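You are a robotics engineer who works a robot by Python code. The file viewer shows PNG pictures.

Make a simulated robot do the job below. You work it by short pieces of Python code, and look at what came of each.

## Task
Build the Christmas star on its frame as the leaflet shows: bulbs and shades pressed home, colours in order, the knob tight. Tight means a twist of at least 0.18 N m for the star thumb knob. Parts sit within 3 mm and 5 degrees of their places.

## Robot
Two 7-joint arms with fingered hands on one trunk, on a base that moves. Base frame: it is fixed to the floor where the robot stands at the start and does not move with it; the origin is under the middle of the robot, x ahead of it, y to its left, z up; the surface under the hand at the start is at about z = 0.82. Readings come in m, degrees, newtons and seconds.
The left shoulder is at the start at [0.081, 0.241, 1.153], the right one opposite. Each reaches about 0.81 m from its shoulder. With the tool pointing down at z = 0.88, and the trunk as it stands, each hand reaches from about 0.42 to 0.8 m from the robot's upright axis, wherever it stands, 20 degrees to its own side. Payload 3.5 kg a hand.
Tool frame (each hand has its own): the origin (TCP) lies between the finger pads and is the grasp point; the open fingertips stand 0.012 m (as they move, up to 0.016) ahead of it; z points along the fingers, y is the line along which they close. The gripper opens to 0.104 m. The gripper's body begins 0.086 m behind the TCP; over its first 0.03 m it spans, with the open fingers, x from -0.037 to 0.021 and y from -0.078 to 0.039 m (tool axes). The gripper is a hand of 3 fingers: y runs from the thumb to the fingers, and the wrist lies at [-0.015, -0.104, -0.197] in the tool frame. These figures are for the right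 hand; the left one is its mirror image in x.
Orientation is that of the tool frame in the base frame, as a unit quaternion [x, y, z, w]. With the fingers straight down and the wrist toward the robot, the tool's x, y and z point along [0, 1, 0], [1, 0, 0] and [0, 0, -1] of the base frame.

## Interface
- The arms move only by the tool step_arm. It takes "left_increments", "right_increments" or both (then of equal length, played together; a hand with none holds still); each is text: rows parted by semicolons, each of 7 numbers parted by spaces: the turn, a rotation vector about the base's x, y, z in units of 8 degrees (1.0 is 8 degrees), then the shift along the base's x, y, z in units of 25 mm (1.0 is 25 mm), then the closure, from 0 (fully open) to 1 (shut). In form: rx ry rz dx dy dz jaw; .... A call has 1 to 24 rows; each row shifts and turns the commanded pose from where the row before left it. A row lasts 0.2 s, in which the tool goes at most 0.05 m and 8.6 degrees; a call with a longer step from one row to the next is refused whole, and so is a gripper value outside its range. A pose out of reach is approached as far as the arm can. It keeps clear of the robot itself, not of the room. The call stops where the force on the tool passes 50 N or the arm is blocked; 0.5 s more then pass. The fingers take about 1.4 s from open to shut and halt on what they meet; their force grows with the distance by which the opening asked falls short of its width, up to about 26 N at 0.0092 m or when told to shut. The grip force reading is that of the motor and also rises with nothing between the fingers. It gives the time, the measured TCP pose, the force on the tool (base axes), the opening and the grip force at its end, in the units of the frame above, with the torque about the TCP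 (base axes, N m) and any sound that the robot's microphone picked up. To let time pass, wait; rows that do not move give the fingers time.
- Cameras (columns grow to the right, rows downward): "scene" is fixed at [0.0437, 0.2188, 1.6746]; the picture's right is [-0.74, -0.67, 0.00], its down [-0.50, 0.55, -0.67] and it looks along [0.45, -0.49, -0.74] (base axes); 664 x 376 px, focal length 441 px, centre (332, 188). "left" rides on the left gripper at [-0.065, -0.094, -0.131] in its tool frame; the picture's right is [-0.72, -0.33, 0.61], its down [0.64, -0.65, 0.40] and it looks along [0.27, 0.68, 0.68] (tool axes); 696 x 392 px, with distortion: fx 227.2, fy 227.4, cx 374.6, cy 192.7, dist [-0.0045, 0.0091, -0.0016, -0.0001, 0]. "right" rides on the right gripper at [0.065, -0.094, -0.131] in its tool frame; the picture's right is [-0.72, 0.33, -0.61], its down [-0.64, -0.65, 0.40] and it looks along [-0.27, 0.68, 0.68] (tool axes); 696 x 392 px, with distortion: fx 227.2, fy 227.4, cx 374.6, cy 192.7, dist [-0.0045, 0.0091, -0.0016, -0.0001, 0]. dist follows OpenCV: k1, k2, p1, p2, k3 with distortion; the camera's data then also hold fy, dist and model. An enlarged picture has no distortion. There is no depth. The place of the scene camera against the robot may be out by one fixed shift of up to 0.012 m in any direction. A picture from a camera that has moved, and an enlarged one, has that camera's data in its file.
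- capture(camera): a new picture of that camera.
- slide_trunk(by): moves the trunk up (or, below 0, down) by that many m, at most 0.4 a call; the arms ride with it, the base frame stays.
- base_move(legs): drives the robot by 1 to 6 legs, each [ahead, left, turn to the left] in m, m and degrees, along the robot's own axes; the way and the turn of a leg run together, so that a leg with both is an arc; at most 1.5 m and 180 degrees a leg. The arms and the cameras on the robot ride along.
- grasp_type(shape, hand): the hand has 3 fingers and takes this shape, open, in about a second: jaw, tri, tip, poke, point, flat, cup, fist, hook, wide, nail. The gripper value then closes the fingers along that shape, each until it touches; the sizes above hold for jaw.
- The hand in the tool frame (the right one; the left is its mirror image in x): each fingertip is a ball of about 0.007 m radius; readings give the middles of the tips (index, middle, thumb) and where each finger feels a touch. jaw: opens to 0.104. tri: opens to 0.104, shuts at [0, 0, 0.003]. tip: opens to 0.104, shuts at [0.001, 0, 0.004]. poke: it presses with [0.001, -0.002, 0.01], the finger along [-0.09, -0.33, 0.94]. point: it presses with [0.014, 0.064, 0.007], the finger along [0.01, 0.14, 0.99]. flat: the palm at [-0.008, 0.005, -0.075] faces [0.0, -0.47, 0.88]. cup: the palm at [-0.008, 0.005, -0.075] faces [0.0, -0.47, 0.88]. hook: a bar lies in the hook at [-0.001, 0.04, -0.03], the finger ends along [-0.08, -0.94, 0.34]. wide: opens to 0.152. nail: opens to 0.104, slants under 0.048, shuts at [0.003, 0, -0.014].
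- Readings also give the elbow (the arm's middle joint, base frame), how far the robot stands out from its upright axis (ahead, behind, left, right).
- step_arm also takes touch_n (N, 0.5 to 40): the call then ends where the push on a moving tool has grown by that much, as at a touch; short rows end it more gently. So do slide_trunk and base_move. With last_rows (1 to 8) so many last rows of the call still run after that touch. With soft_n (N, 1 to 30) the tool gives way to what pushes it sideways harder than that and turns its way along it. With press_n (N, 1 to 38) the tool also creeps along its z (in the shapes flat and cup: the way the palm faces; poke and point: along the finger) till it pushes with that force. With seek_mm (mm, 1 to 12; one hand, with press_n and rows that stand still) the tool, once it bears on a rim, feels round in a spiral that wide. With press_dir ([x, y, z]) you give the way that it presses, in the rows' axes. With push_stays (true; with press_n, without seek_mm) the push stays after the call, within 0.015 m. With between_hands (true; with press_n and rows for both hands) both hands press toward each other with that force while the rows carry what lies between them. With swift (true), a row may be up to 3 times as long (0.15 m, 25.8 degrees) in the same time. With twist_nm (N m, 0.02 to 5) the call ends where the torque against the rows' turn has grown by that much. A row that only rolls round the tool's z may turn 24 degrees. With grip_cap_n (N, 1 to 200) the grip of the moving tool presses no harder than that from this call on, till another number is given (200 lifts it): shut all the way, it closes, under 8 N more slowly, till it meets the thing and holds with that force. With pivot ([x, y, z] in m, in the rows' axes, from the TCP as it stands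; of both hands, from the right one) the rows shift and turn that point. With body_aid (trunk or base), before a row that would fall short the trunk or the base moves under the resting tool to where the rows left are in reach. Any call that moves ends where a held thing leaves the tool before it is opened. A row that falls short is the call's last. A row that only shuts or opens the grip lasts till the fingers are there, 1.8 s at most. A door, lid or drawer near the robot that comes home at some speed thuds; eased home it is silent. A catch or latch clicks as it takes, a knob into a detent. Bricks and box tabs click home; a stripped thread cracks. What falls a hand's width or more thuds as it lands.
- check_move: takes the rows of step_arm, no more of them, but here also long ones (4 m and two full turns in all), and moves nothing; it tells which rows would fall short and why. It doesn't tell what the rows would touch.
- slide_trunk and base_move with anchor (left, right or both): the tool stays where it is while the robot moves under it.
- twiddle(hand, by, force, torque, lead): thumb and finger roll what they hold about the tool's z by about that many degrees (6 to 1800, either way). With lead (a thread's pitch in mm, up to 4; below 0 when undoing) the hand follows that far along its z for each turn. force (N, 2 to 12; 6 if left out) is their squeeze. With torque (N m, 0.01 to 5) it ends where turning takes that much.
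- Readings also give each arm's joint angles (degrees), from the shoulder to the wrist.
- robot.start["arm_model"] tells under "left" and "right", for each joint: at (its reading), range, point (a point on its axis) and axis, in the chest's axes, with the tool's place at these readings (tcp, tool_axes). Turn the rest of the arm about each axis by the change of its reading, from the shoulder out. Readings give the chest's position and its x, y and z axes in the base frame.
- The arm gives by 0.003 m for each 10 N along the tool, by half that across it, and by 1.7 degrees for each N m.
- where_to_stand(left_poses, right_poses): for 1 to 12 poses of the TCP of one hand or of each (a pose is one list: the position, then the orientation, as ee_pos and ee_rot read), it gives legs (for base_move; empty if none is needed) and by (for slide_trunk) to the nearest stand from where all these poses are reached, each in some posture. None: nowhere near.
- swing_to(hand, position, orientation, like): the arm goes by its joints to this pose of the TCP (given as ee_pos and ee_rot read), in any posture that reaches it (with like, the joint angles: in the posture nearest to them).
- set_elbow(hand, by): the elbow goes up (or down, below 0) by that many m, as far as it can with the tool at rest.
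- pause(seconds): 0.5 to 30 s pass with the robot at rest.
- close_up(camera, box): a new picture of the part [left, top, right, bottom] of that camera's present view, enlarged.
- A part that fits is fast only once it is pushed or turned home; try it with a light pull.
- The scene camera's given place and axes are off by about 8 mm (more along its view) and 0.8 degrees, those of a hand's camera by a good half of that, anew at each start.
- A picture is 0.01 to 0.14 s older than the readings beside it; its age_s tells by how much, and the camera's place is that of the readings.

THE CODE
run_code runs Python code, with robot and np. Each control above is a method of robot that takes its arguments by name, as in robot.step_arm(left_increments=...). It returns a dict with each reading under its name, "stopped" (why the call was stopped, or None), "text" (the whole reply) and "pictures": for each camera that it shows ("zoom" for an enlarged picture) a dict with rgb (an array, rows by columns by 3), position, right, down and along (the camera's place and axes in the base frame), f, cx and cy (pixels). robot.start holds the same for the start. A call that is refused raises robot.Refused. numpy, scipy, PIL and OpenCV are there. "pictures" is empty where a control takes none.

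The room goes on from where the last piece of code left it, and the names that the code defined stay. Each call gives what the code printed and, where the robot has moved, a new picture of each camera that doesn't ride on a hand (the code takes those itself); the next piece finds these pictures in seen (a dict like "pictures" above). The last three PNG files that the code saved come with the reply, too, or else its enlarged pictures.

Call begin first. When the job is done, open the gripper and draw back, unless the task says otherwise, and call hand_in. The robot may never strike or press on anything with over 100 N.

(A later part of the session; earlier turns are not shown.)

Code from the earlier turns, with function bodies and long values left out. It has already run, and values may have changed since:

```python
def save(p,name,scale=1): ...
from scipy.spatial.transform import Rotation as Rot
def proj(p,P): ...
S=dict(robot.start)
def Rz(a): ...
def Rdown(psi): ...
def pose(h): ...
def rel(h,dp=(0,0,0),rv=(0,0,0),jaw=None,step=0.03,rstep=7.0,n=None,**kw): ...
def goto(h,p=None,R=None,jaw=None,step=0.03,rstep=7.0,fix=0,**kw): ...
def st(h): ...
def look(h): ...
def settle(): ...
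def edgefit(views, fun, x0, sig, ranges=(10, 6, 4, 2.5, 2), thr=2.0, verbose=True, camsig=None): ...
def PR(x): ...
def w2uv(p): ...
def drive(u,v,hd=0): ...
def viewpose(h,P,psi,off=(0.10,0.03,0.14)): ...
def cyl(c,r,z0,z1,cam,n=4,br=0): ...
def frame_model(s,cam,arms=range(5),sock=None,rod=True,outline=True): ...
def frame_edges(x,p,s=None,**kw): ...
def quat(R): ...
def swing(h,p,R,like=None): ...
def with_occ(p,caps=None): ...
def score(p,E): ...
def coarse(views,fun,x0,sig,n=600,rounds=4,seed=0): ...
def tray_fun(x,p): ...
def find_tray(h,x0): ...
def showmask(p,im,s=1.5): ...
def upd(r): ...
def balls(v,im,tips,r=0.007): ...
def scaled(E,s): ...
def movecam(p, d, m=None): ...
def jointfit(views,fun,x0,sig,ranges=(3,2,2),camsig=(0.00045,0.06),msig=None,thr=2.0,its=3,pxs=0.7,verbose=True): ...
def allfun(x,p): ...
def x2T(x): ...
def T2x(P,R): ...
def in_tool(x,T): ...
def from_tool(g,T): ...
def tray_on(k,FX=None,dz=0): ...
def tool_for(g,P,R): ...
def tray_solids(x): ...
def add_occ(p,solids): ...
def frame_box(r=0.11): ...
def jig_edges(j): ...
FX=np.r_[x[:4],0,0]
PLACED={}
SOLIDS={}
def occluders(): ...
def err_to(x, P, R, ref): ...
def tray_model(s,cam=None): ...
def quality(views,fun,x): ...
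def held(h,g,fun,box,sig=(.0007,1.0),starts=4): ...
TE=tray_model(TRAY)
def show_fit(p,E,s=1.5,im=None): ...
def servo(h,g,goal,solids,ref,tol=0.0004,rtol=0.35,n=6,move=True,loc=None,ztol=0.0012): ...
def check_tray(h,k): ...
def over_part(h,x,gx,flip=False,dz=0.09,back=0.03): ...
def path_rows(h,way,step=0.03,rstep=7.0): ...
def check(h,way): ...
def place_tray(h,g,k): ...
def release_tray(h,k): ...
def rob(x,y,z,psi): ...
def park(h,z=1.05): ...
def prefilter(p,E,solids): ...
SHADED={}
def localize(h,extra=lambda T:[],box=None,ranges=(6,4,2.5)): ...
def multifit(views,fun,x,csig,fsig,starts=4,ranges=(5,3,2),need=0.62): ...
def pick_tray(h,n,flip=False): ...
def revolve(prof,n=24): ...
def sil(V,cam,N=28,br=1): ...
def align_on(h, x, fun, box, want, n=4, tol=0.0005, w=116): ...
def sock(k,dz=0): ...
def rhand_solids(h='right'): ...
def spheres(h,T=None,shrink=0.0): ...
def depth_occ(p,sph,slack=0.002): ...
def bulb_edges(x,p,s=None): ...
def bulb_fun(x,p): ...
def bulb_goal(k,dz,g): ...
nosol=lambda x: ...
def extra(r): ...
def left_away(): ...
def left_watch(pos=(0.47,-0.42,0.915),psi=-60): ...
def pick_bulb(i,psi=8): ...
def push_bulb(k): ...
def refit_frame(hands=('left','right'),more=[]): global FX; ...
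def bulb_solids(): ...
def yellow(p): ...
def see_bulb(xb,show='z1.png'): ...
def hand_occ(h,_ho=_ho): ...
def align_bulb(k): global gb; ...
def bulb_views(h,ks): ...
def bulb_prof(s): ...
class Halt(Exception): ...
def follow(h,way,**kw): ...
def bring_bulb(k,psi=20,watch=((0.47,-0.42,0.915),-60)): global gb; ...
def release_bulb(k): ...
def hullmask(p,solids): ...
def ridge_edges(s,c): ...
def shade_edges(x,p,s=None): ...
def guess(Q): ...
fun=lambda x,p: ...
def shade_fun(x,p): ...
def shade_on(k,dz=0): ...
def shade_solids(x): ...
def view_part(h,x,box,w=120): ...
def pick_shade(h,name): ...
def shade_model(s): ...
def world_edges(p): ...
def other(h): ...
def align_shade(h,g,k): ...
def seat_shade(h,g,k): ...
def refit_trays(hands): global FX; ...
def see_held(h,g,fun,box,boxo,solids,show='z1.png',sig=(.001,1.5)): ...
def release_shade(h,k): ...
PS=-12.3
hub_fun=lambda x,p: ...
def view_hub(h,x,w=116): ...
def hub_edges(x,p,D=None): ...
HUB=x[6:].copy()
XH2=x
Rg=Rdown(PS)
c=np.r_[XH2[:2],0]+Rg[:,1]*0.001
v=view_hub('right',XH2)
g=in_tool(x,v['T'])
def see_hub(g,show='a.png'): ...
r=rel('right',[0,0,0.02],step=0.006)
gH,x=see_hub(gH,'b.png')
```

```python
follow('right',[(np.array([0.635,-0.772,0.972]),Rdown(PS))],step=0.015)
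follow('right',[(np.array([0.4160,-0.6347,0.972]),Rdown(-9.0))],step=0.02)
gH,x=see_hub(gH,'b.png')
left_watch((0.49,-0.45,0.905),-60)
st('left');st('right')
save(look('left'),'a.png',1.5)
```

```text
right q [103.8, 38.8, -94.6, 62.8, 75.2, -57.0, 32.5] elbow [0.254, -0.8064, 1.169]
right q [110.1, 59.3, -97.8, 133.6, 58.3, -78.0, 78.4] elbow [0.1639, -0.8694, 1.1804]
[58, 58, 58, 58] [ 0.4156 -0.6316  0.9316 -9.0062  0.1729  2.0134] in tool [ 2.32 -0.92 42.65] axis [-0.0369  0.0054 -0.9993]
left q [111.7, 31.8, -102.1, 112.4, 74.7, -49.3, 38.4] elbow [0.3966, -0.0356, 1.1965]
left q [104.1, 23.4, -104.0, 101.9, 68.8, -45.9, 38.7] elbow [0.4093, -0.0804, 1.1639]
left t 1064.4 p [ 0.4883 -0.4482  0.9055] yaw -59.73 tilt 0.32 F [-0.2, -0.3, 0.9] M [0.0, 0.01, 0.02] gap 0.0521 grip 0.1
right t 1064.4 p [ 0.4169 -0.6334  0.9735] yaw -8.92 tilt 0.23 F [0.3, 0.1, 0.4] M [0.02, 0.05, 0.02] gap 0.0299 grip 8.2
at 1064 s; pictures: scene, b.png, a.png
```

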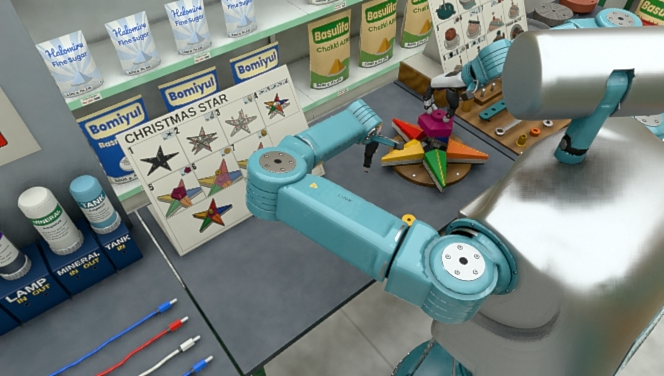

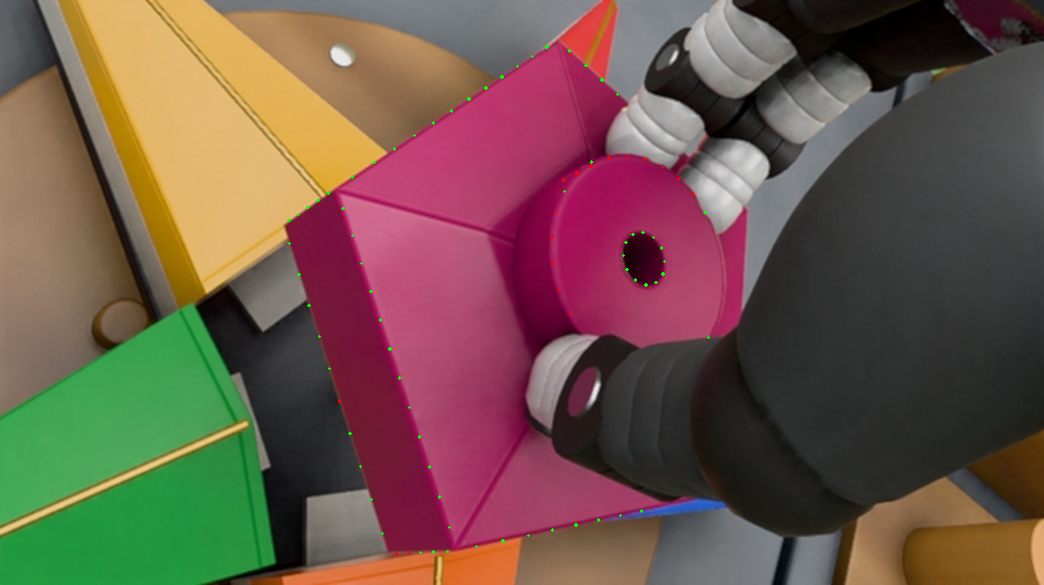

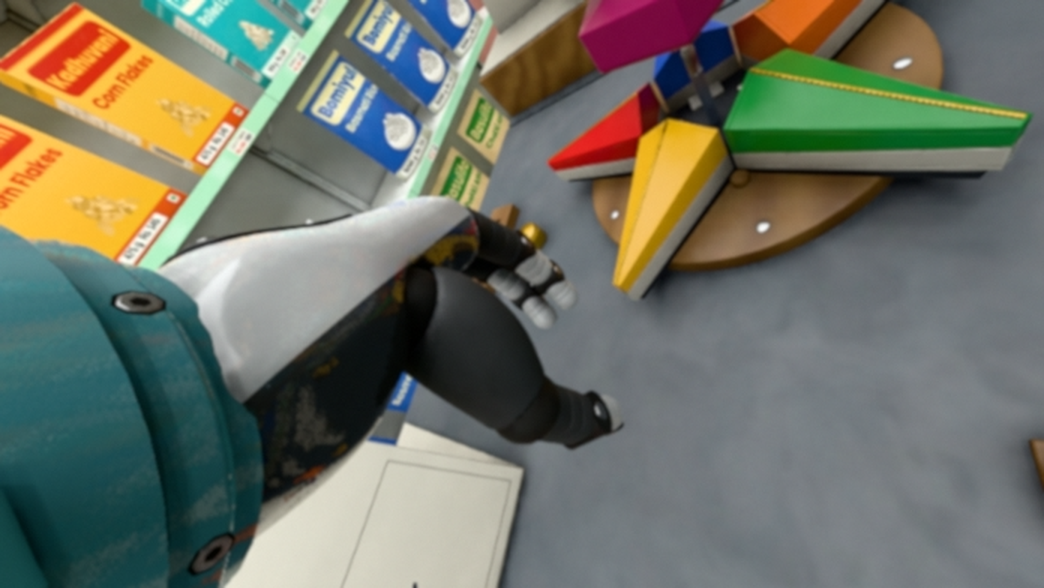

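```python
L_=look('left');pp,RR=pose('left')
Rn=Rot.from_rotvec(np.radians(16)*L_['right']).as_matrix()@RR
print(Rn[:,2].round(2),(Rot.from_rotvec(np.radians(16)*L_['right']).as_matrix()@L_['along']).round(2),L_['along'].round(2))
pn=pp+np.array([0.01,0.0,0.012])
check('left',[(pn,Rn)]);follow('left',[(pn,Rn)],touch_n=4);st('left')
save(look('left'),'a.png',1.5)
```

```text
[-0.   -0.22 -0.98] [ 0.49 -0.68 -0.55] [ 0.57 -0.45 -0.69]
check: every row is in reach
left fingertips at the last pose, as now bent (base frame): [[0.503, -0.485, 0.919], [0.52, -0.479, 0.918], [0.488, -0.418, 0.905]]
left q [99.6, 30.5, -102.6, 100.3, 78.8, -28.8, 16.8] elbow [0.3988, -0.0456, 1.1456]
left t 1065.6 p [ 0.5005 -0.4503  0.917 ] yaw -69.41 tilt 12.66 F [0.6, 0.4, 0.1] M [-0.02, 0.01, 0.04] gap 0.0521 grip 0.1
at 1066 s; pictures: scene, a.png
```

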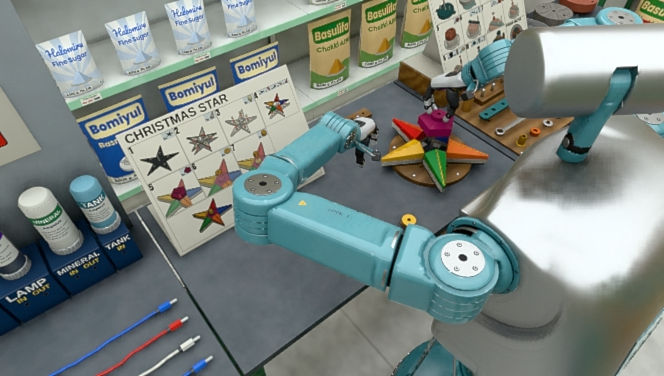

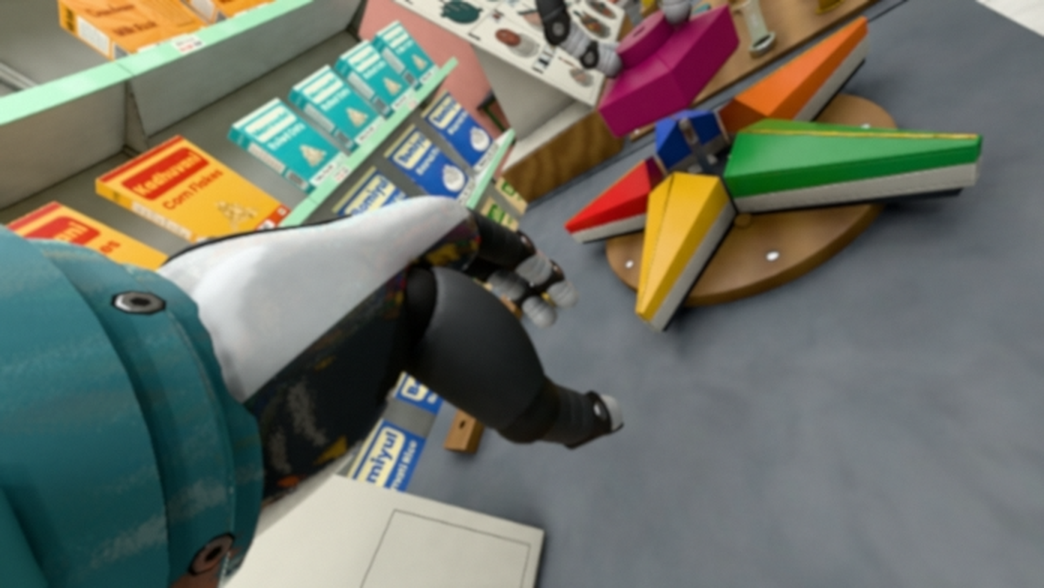

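```python
def hub_solids(x):
    P,R=PR(x);return [P+np.array([[.051*np.cos(a),.051*np.sin(a),z] for a in np.radians(np.arange(36,360,72)) for z in(0,.027)])@R.T,P+revolve([(0.03,.021),(0.045,.021)],10)@R.T]
HBX=np.array([[.05*np.cos(a),.05*np.sin(a),z] for a in np.radians(np.arange(36,360,72)) for z in(0,.028)]+[[0,0,.045]])
gH,x=see_held('right',gH,hub_fun,HBX,HBX,hub_solids)
for h in('left','right'):
    T_,v=localize(h,lambda T:hub_solids(x)+(rhand_solids('right') if h=='left' else []));show_fit(v,world_edges(v)).save('z2.png' if h=='left' else 'z3.png')
```

```text
loc 134/149 [-0.7  0.2  0.9] loc 192/234 [0.7 1.4 0.4] held [ 0.4156 -0.6321  0.9323 -9.7944  0.0445  1.0302] [121, 121, 121] [(57, 86), (100, 106)] change [-0.93  0.44 -0.27] [-0.14 -0.96  0.74]
loc 192/233 [0.7 1.4 0.4] loc 131/148 [-0.7  0.2  0.9]
at 1066 s; pictures: scene, z1.png, z2.png, z3.png
```

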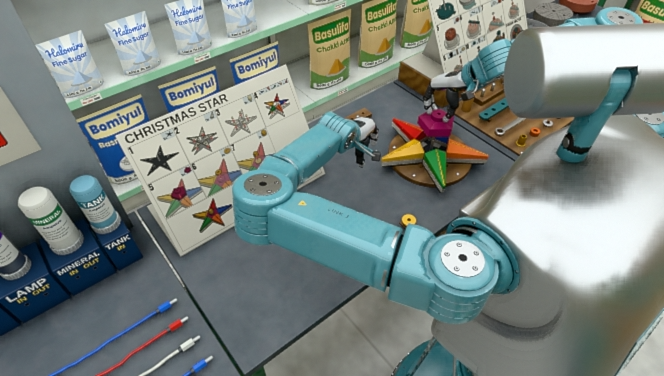

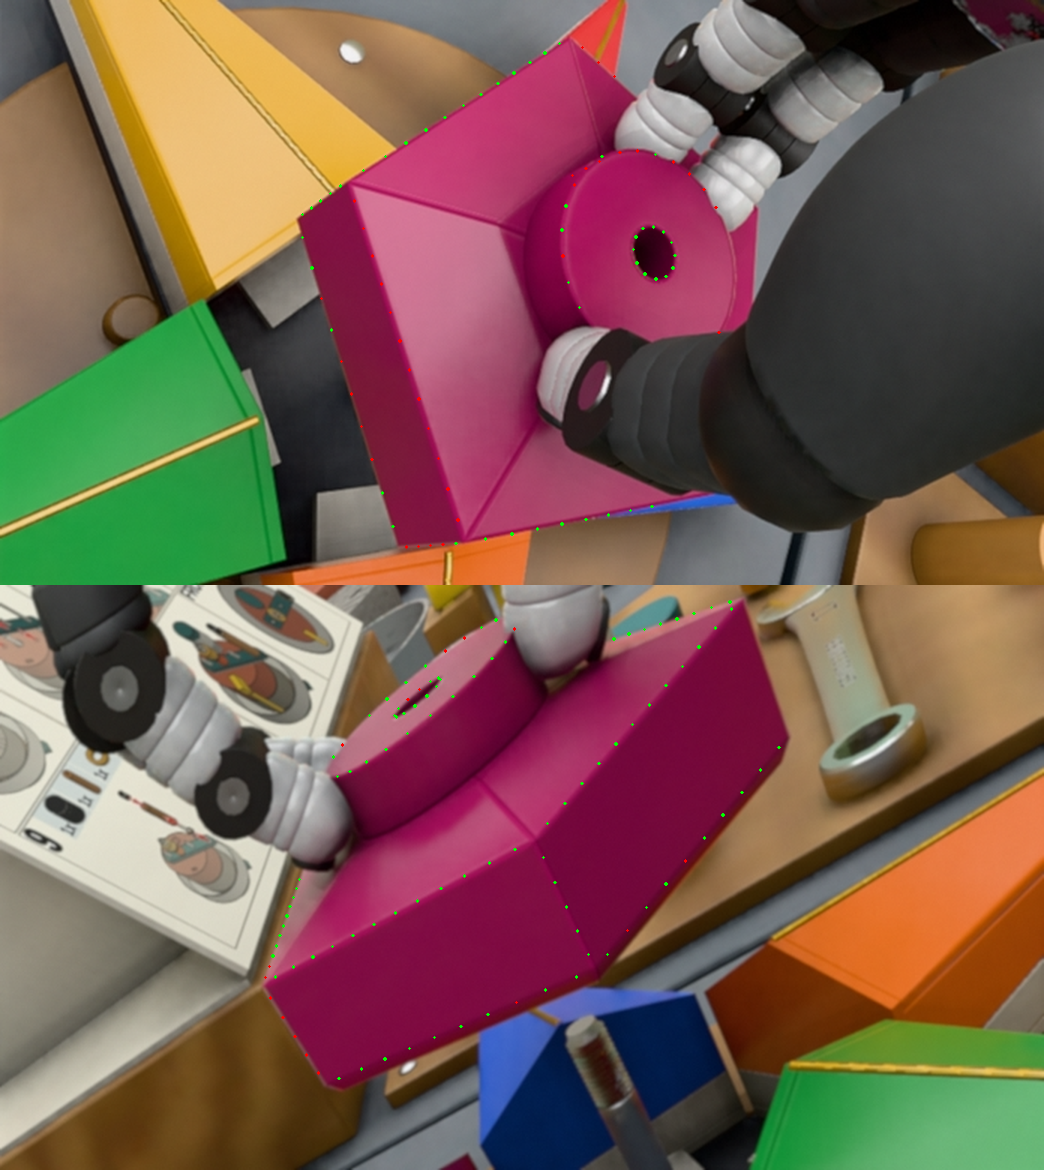

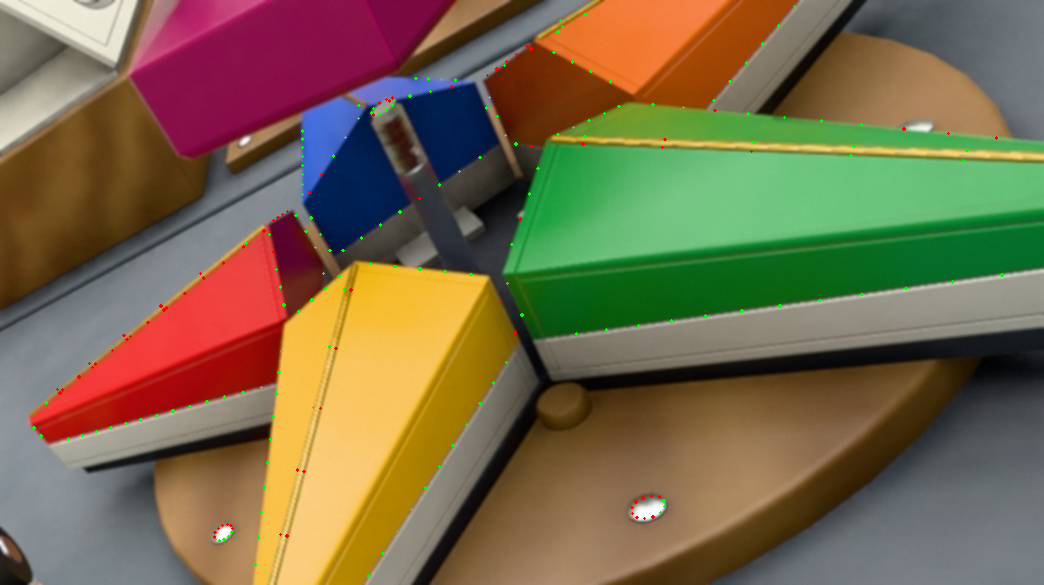

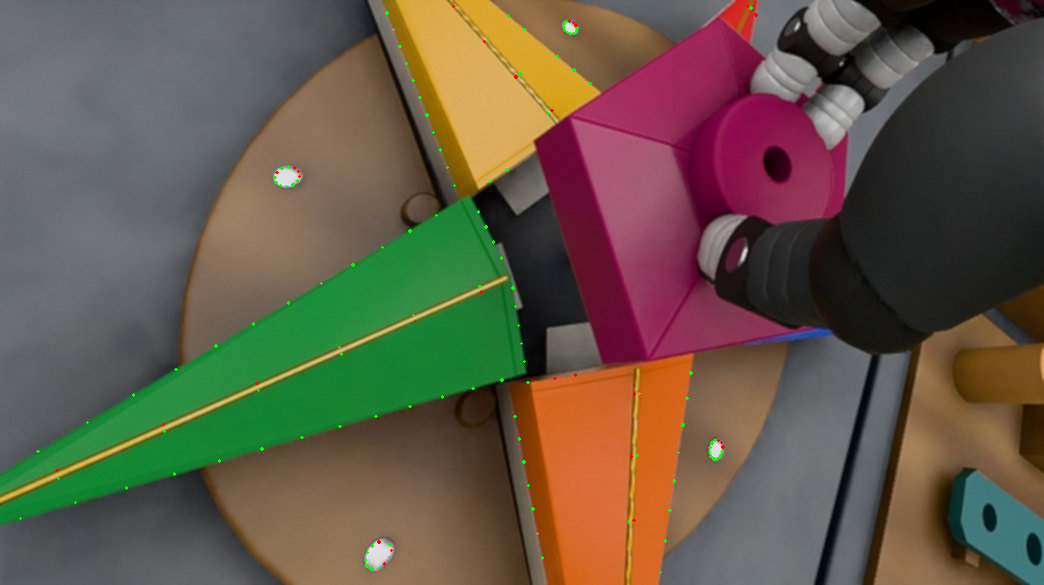

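```python
def hub_goal(z): return np.r_[FX[:2],z],Rz(-9.4)
T_,v,x=servo('right',gH,hub_goal(0.9115),hub_solids,np.zeros(3))
gH,x=see_held('right',gH,hub_fun,HBX,HBX,hub_solids)
print(err_to(x,*hub_goal(0.9115),np.zeros(3)))
```

```text
loc 134/148 [-0.7  0.2  0.9]  err mm [ -0.39  -2.6  -20.73] deg [-1.02  0.12  0.39]
loc 139/156 [-0.4  0.3  0.2]  err mm [-0.93  2.46  0.04] deg [ 0.09 -0.02  0.11]
loc 141/156 [0.4 0.3 0.3]  err mm [-0.35  0.22  0.29] deg [ 0.11 -0.03  0.08]
loc 141/156 [ 0.1 -0.2  0.7]  err mm [-1.21 -0.41 -0.55] deg [ 0.11 -0.05  0.1 ]
loc 142/155 [-1.1  0.7 -0.3]  err mm [ 0.28  0.3  -0.28] deg [ 0.08 -0.04  0.11]
loc 141/158 [-0.4  0.1  0.5]  err mm [-0.5  -0.44 -0.05] deg [ 0.1  -0.04  0.09]
loc 139/157 [-0.4  0.1  0.5] loc 159/188 [0.8 1.1 0.3] held [ 4.1570e-01 -6.3420e-01  9.1150e-01 -8.5404e+00  3.1000e-03  3.2440e-01] [119, 119, 119] [(56, 87), (94, 105)] change [0.15 0.05 0.08] [-0.04  0.44 -0.96]
(array([-5.41706289e-04, -5.06001784e-04,  1.17528856e-05]), array([-0.32090406,  0.0474899 , -0.85963821]))
at 1073 s; pictures: scene, z1.png
```

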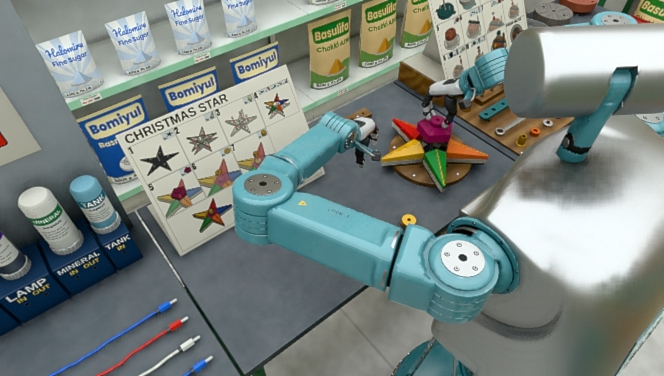

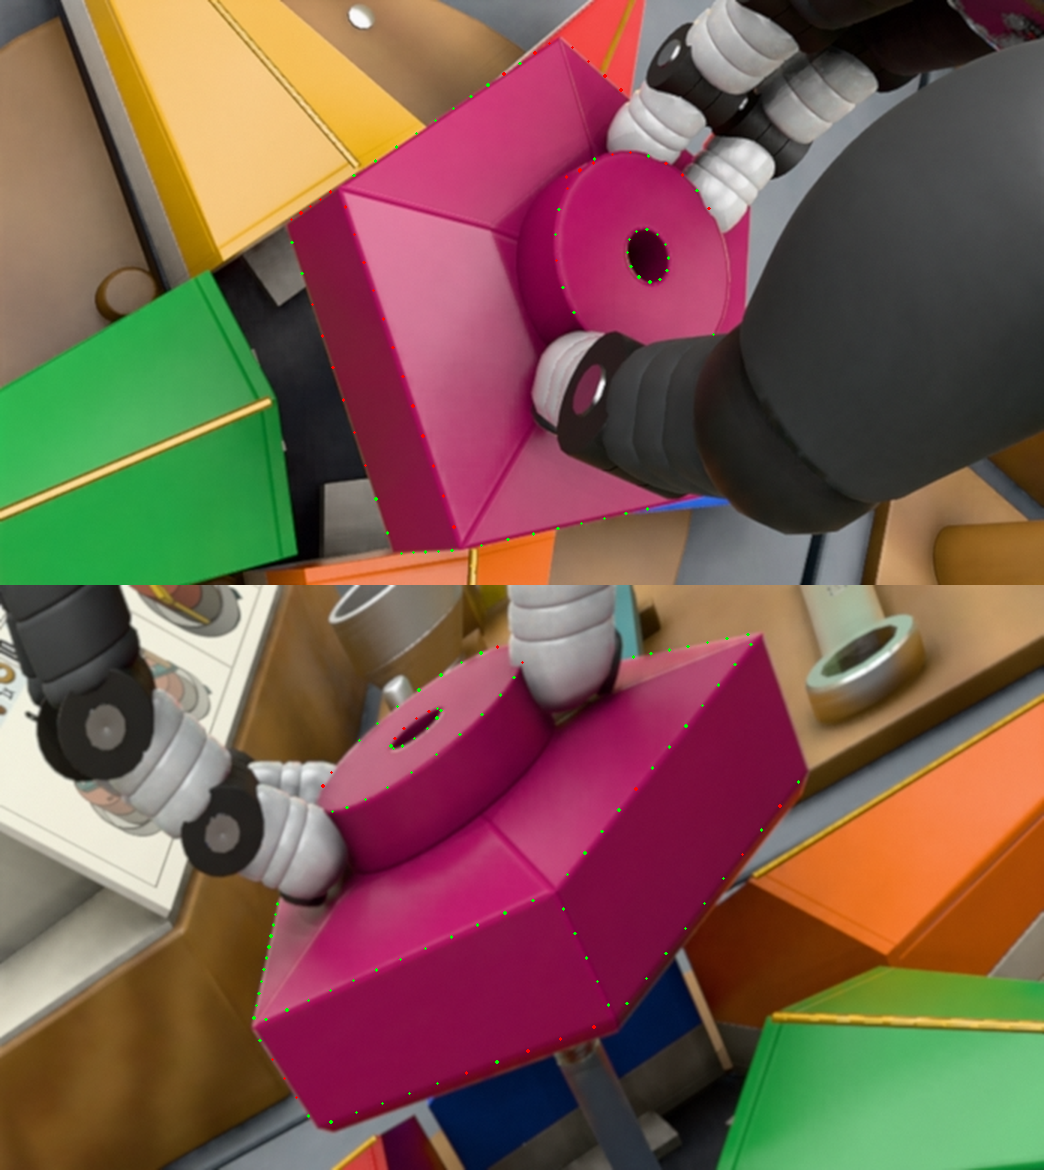

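```python
T_,v,x=servo('right',gH,hub_goal(0.9105),hub_solids,np.zeros(3),tol=0.00045)
r=rel('right',[0,0,-0.012],step=0.002,touch_n=1.5);st('right');print(r['stopped'],extra(r))
gH,x=see_held('right',gH,hub_fun,HBX,HBX,hub_solids)
print(err_to(x,*hub_goal(0.8985),np.zeros(3)))
```

```text
loc 141/158 [-0.4  0.1  0.5]  err mm [-0.57 -0.47 -1.01] deg [-0.33  0.05 -0.85]
loc 140/154 [ 0.5 -0.1  0.6]  err mm [ 0.46 -0.1   0.6 ] deg [-0.01 -0.28 -0.06]
loc 142/155 [-0.1  0.2 -0.2]  err mm [ 0.48 -0.12 -0.07] deg [-0.04 -0.28 -0.05]
loc 142/155 [-0.2  0.2 -0.2]  err mm [ 0.49 -0.12 -0.07] deg [-0.05 -0.28 -0.05]
loc 141/156 [0.5 0.6 0.8]  err mm [-0.22  0.65  0.24] deg [ 0.   -0.26 -0.05]
loc 145/160 [-1.2 -0.1  0. ]  err mm [-0.43 -0.7   0.34] deg [ 0.03 -0.3  -0.04]
right t 1080.2 p [ 0.416  -0.6342  0.9421] yaw -9.50 tilt 1.65 F [-0.4, 0.5, -0.6] M [-0.01, -0.02, 0.02] gap 0.0283 grip 8.1
None ["right joints allow a turn about the tool's z of: [100.0, -230.0]"]
loc 135/155 [-0.3  0.3 -0.2] loc 129/161 [0.8 1.  0.2] held [ 0.4144 -0.6336  0.8992 -8.306   1.208  -0.561 ] [123, 123, 122] [(63, 86), (95, 105)] change [-0.11 -1.03  0.09] [ 0.92 -0.56 -1.07]
(array([ 0.00075554, -0.00113016, -0.00074007]), array([ 0.3683797 , -1.27998306, -1.09990313]))
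at 1081 s; pictures: scene, z1.png
```

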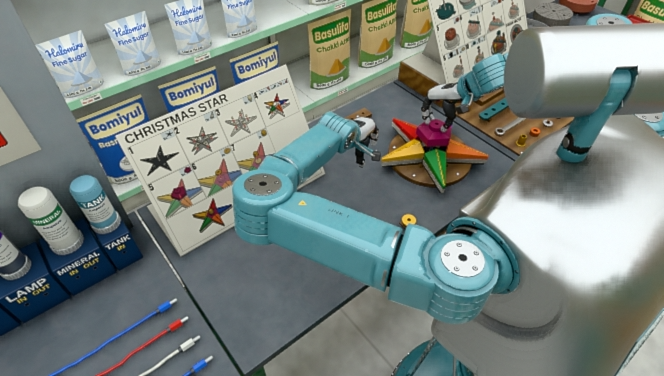

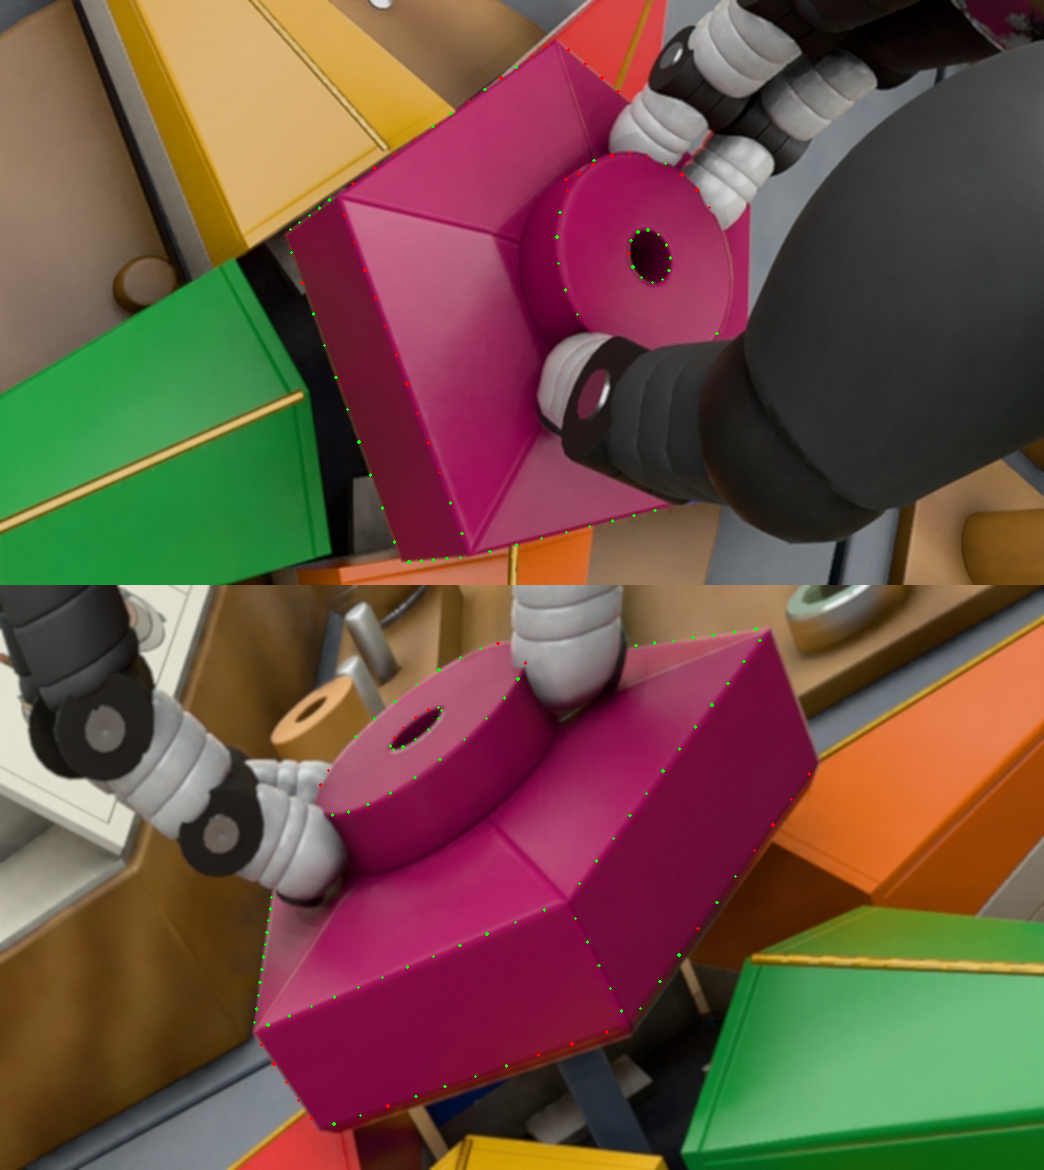

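```python
g_=(np.r_[FX[:2],0.897],Rz(-9.8))
T_,v,x=servo('right',gH,g_,hub_solids,np.zeros(3),tol=0.0007,n=3)
r=rel('right',[0,0,-0.016],step=0.003,touch_n=1.5);st('right');print(r['stopped'],extra(r))
gH,x=see_held('right',gH,hub_fun,HBX,HBX,hub_solids)
print(err_to(x,*hub_goal(0.881),np.zeros(3)))
```

```text
loc 138/156 [-0.3  0.3 -0.2]  err mm [ 0.76 -1.13 -2.25] deg [ 0.37 -1.28 -1.5 ]
loc 136/155 [ 0.2 -0.1  0.8]  err mm [0.6  0.34 1.23] deg [ 0.02  0.22 -0.19]
loc 134/150 [-0.4  0.1  0.5]  err mm [-0.21  1.08  0.39] deg [ 0.07  0.21 -0.17]
STOP stopped in row 5 (right hand): the force on the tool changed by as much as was asked; the commanded pose now lies on the row's line, as far along as the tool got
right t 1085.6 p [ 0.4165 -0.6356  0.93  ] yaw -10.86 tilt 1.60 F [0.2, -0.4, -0.4] M [0.03, 0.02, 0.03] gap 0.0299 grip 8.3
stopped in row 5 (right hand): the force on the tool changed by as much as was asked; the commanded pose now lies on the row's line, as far along as the tool got ["right joints allow a turn about the tool's z of: [90.0, -240.0]", "stopped in row 5 (right hand): the force on the tool changed by as much as was asked; the commanded pose now lies on the row's line, as far along as the tool got"]
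loc 135/149 [-0.4 -0.4  0.6] loc 124/150 [0.8 0.9 0.3] held [  0.4155  -0.6344   0.8886 -11.035   -0.2592   0.6261] [114, 112, 112] [(58, 87), (100, 105)] change [ 1.09 -0.46 -0.29] [0.01 0.6  1.44]
(array([-0.00035258, -0.00033645, -0.00757264]), array([-0.57016972,  0.36617066,  1.63352311]))
at 1086 s; pictures: scene, z1.png
```

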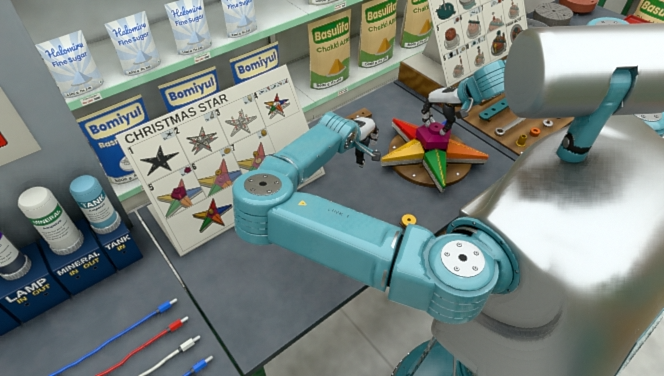

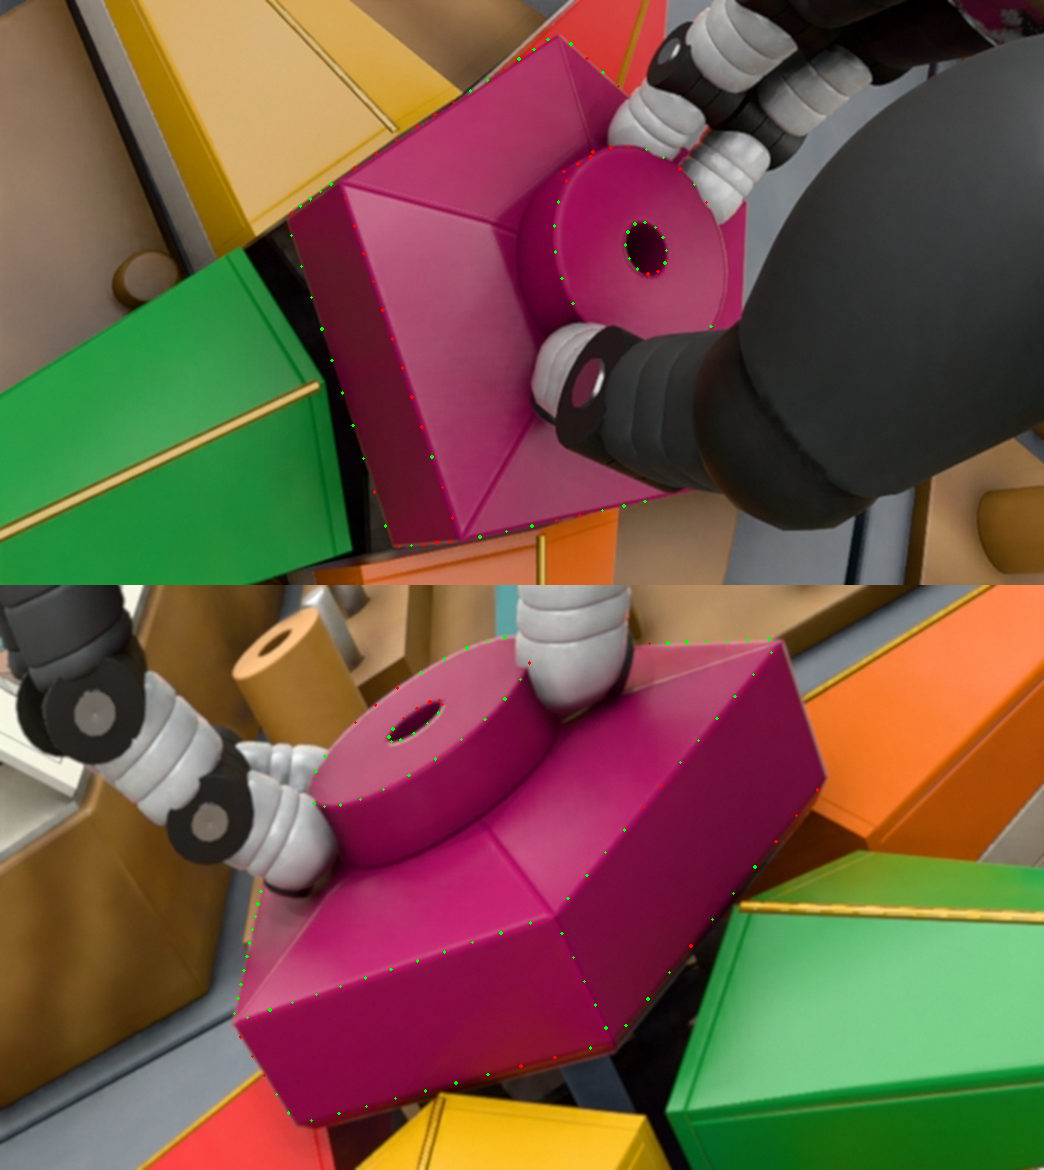

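```python
r=rel('right',[0,0,0],[0,0,1.4]);settle();st('right')
gH,x=see_held('right',gH,hub_fun,HBX,HBX,hub_solids,show='z2.png')
print(err_to(x,*hub_goal(0.888),np.zeros(3)))
r=rel('right',[0,0,-0.016],step=0.003,touch_n=3);st('right');print(r['stopped'],extra(r))
gH,x=see_held('right',gH,hub_fun,HBX,HBX,hub_solids)
print(err_to(x,*hub_goal(0.872),np.zeros(3)))
```

```text
right t 1087.1 p [ 0.4159 -0.6358  0.9295] yaw -9.80 tilt 1.72 F [-0.3, 0.7, -0.6] M [-0.01, 0.02, 0.03] gap 0.0299 grip 8.1
loc 123/144 [-0.4  0.1  1. ] loc 118/146 [0.7 0.8 0.2] held [ 0.4147 -0.6345  0.8884 -9.2383 -0.5094 -0.2238] [107, 107, 100] [(56, 87), (98, 106)] change [-0.84 -0.08 -0.04] [-0.23 -0.78 -0.8 ]
(array([ 0.0005099 , -0.00022304, -0.00040316]), array([ 0.30332814,  0.46643497, -0.16073027]))
right t 1089.3 p [ 0.4169 -0.6366  0.915 ] yaw -9.80 tilt 1.72 F [-0.3, 0.8, 0.1] M [0.0, 0.01, -0.02] gap 0.0299 grip 8.0
None ["right joints allow a turn about the tool's z of: [90.0, -230.0]"]
loc 117/134 [-0.6  0.2  0.5] loc 101/128 [0.8 0.9 0.3] held [ 0.4152 -0.635   0.8729 -9.2757 -0.6054  0.4204] [98, 98, 95] [(55, 87), (70, 106)] change [ 0.34 -0.01 -0.05] [-0.23  0.57  0.06]
(array([-5.28732483e-05,  3.49093960e-04, -8.79572994e-04]), array([-0.31655317,  0.66558811, -0.12649286]))
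at 1090 s; pictures: scene, z2.png, z1.png
```

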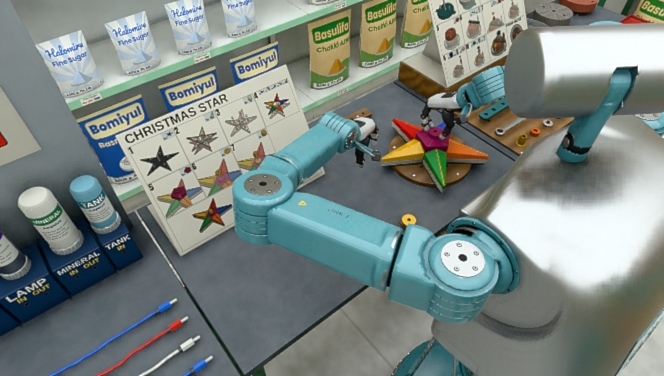

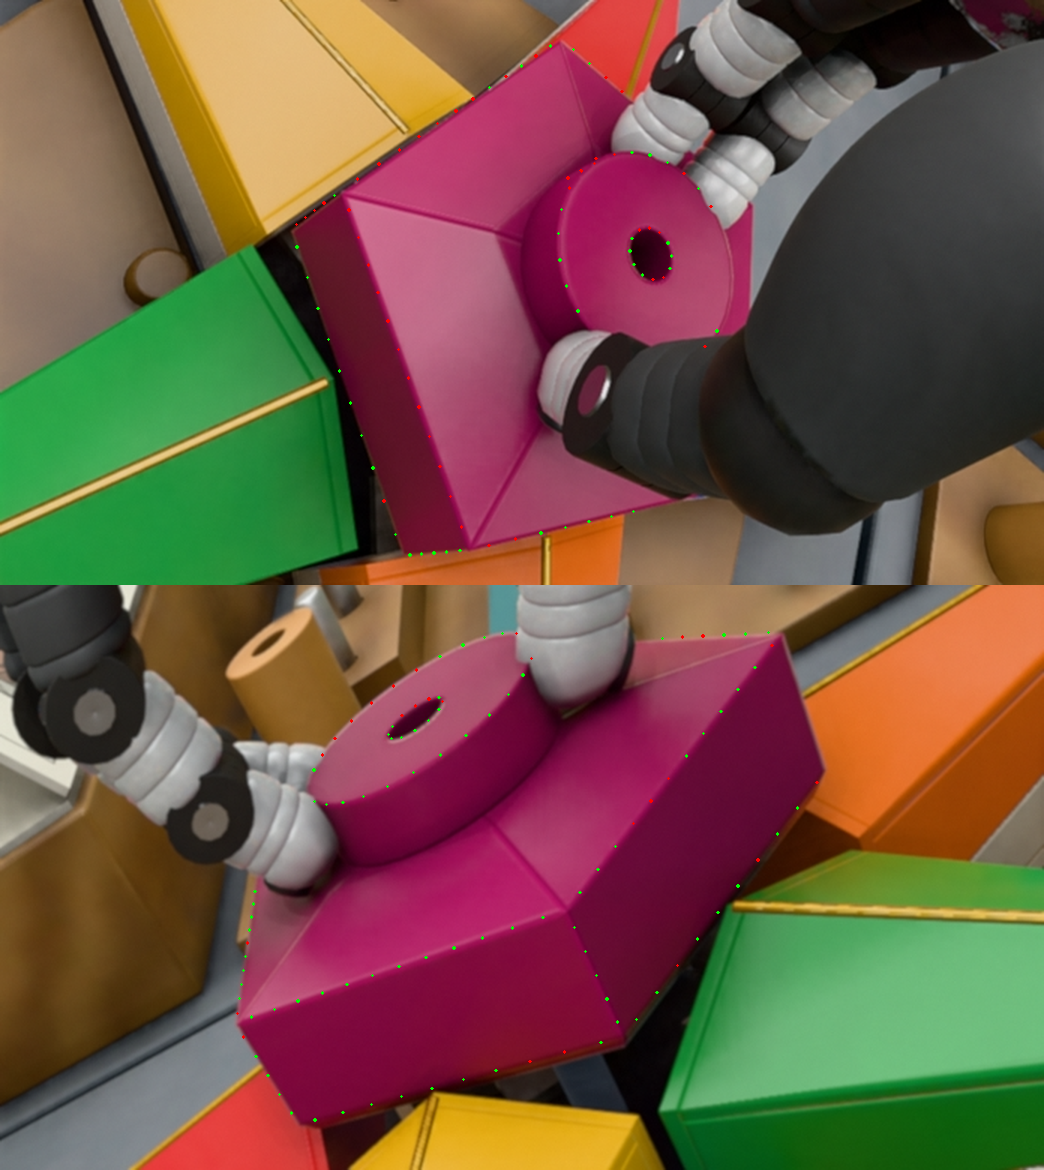

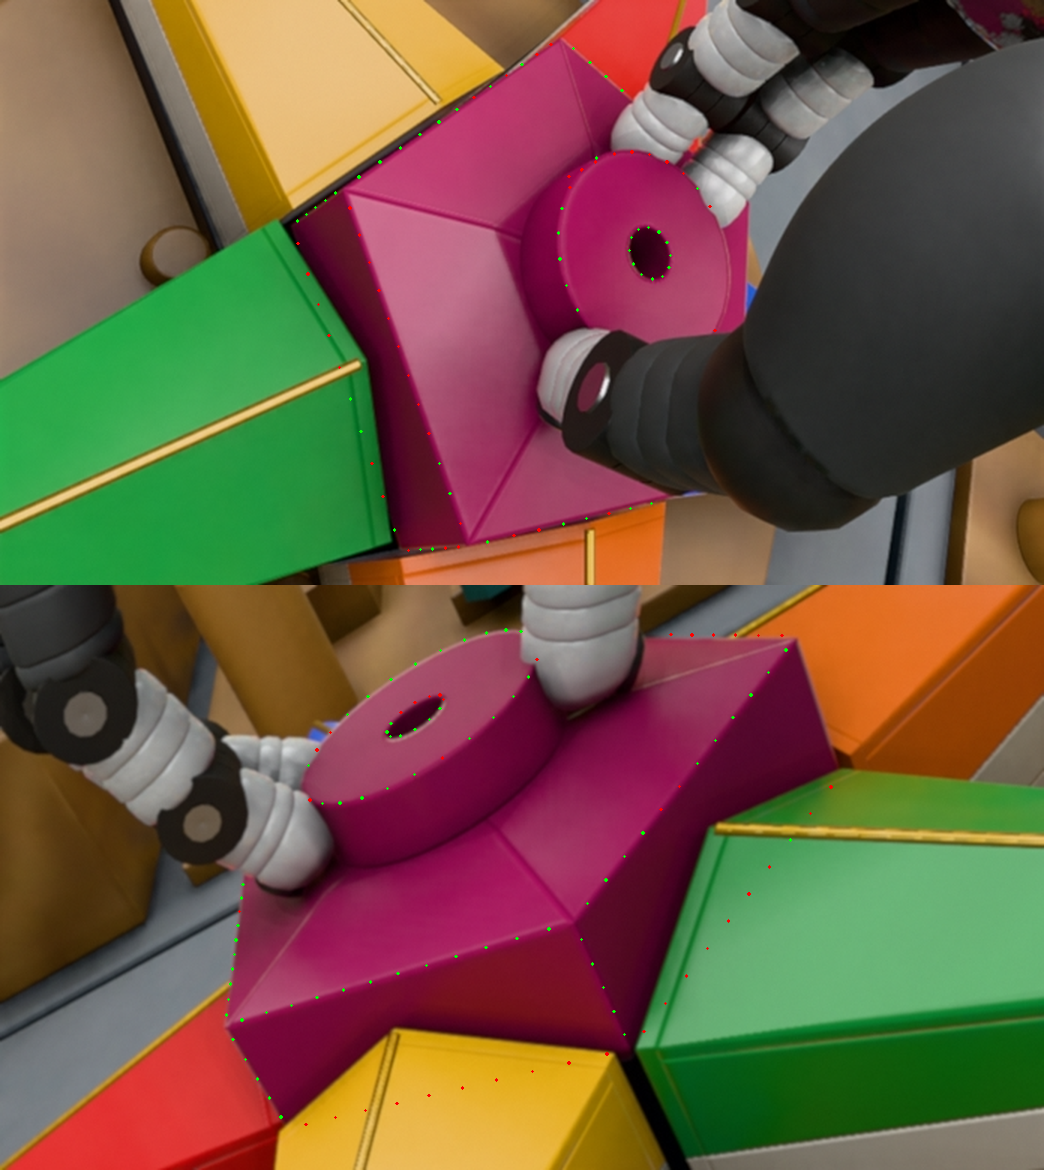

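```python
r=rel('right',[0,0,-0.018],step=0.003,touch_n=3);st('right');print(r['stopped'],extra(r))
if not r['stopped']:
    r=rel('right',[0,0,-0.016],step=0.002,touch_n=3);st('right');print(r['stopped'],extra(r))
settle();print({k:v for k,v in S.items() if 'touch' in k or 'feel' in k})
def hub_fun2(x,p):
    E=hub_edges(x,p);cam=p['position'];near=[s for k in SHADED for s in SOLIDS[k] if np.linalg.norm(s.mean(0)[:2]-cam[:2])<np.linalg.norm(FX[:2]-cam[:2])+0.01]
    if '_hm' not in p: p['_hm']=hullmask(p,near)
    uv=proj(p,E[:,:3]);m=p['_hm'];hid=m[np.clip(uv[:,1],0,m.shape[0]-1).astype(int),np.clip(uv[:,0],0,m.shape[1]-1).astype(int)]>0
    hid|=E[:,2]<x[2]+0.02
    d=cam-E[:,:3];E[hid,6:9]=-d[hid]/np.linalg.norm(d[hid],axis=1)[:,None];return E
gH,x=see_held('right',gH,hub_fun2,HBX,HBX,hub_solids)
```

```text
right t 1091.4 p [ 0.4162 -0.6362  0.8974] yaw -9.81 tilt 1.49 F [1.0, -0.4, -0.5] M [0.0, -0.02, -0.01] gap 0.0303 grip 8.0
None ["right joints allow a turn about the tool's z of: [90.0, -230.0]"]
STOP stopped in row 7 (right hand): the force on the tool changed by as much as was asked; the commanded pose now lies on the row's line, as far along as the tool got
right t 1093.3 p [ 0.4147 -0.6353  0.8869] yaw -9.81 tilt 1.49 F [0.5, -0.1, 0.7] M [0.0, 0.03, 0.01] gap 0.0298 grip 7.9
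stopped in row 7 (right hand): the force on the tool changed by as much as was asked; the commanded pose now lies on the row's line, as far along as the tool got ["right joints allow a turn about the tool's z of: [90.0, -230.0]", "stopped in row 7 (right hand): the force on the tool changed by as much as was asked; the commanded pose now lies on the row's line, as far along as the tool got"]
{'right_touch': [[0.0068, 0.0175, 0.0035], [-0.0047, 0.0173, 0.0041], [0.0001, -0.0207, 0.0041]]}
loc 85/101 [ 0.7 -0.4  0.4] loc 144/181 [0.8 1.2 0.5] held [ 0.4147 -0.6348  0.8454 -8.7477 -0.4515 -0.8031] [39, 38, 37] [(25, 38), (31, 45)] change [-0.73  0.15 -0.11] [ 0.15 -1.21 -0.55]
at 1094 s; pictures: scene, z1.png
```

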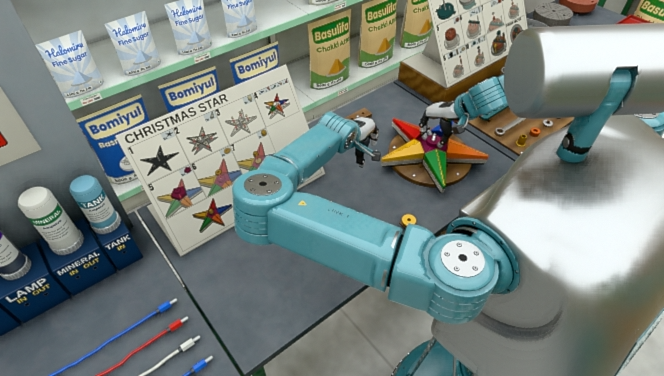

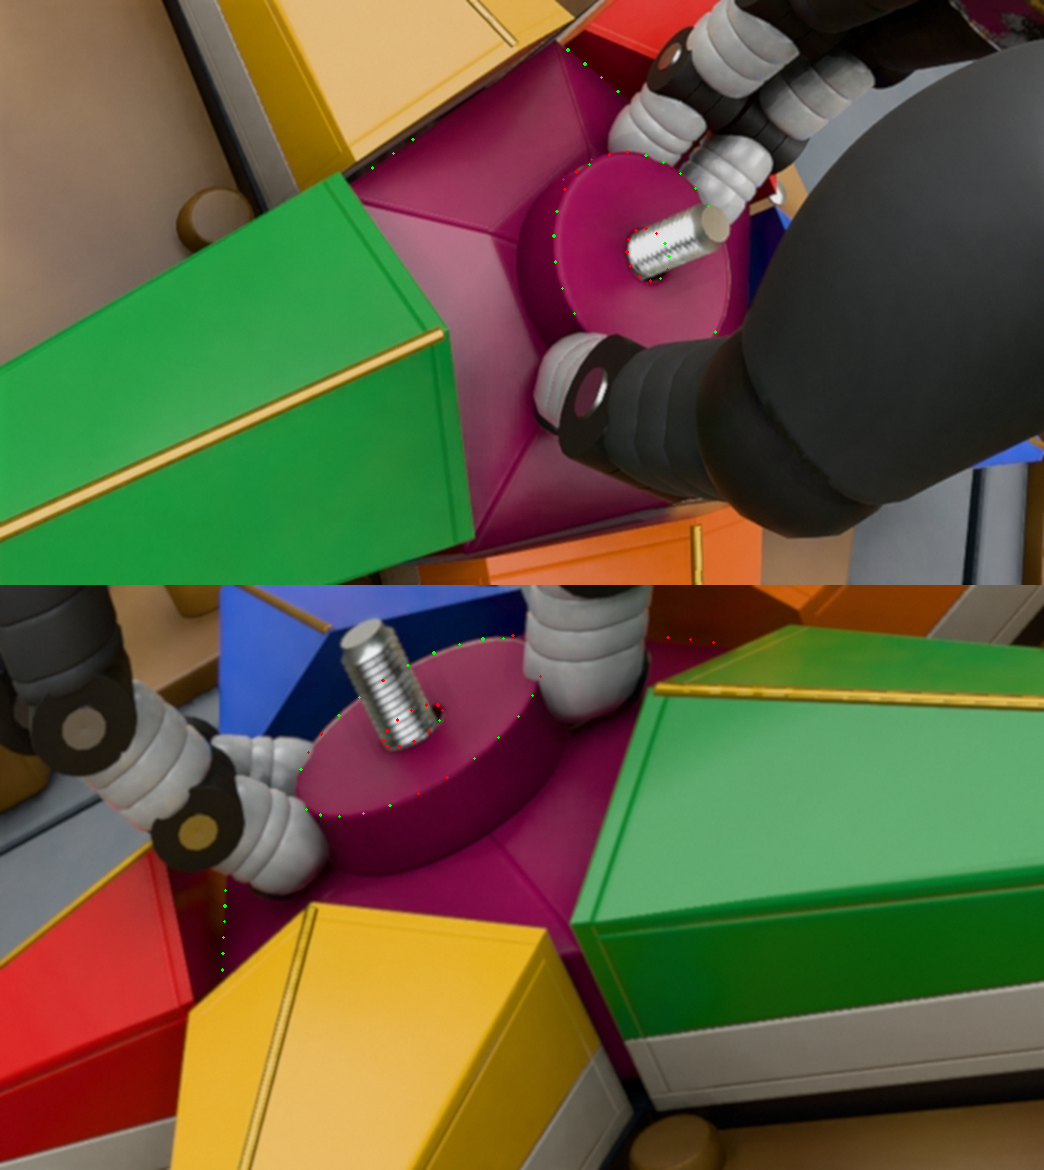

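```python
print(PLACED[0],TE[:,2].min(),np.unique(TE[:,2].round(4)))
r=rel('right',[0,0,-0.004],step=0.001,touch_n=5);st('right');print(r['stopped'],extra(r))
settle();st('right');print({k:v for k,v in S.items() if 'touch' in k or 'feel' in k})
gH,x=see_held('right',gH,hub_fun2,HBX,HBX,hub_solids)
```

```text
[ 0.45553918 -0.64314891  0.84098361 -8.38686417  0.          0.        ] 0.0 [0.     0.0025 0.0135]
STOP stopped in row 4 (right hand): the force on the tool changed by as much as was asked; the commanded pose now lies on the row's line, as far along as the tool got
right t 1095.8 p [ 0.4149 -0.635   0.8869] yaw -9.81 tilt 1.49 F [0.0, -0.2, 1.2] M [0.0, 0.05, -0.01] gap 0.0298 grip 7.9
stopped in row 4 (right hand): the force on the tool changed by as much as was asked; the commanded pose now lies on the row's line, as far along as the tool got ["right joints allow a turn about the tool's z of: [90.0, -230.0]", "stopped in row 4 (right hand): the force on the tool changed by as much as was asked; the commanded pose now lies on the row's line, as far along as the tool got"]
right t 1096.3 p [ 0.4149 -0.635   0.8869] yaw -9.81 tilt 1.49 F [0.0, 0.5, 0.9] M [0.03, 0.04, -0.03] gap 0.0298 grip 7.8
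{'right_touch': [[0.0064, 0.0171, 0.0043], [-0.0048, 0.0169, 0.0036], [0.0002, -0.0207, 0.0051]]}
loc 91/104 [ 0.7 -0.4  0.2] loc 144/180 [0.9 1.1 0.4] held [ 0.4147 -0.6345  0.8455 -9.5846 -0.3681 -0.7025] [37, 37, 37] [(22, 35), (29, 45)] change [ 0.09 -0.13 -0.34] [0.07 0.09 0.85]
at 1097 s; pictures: scene, z1.png
```

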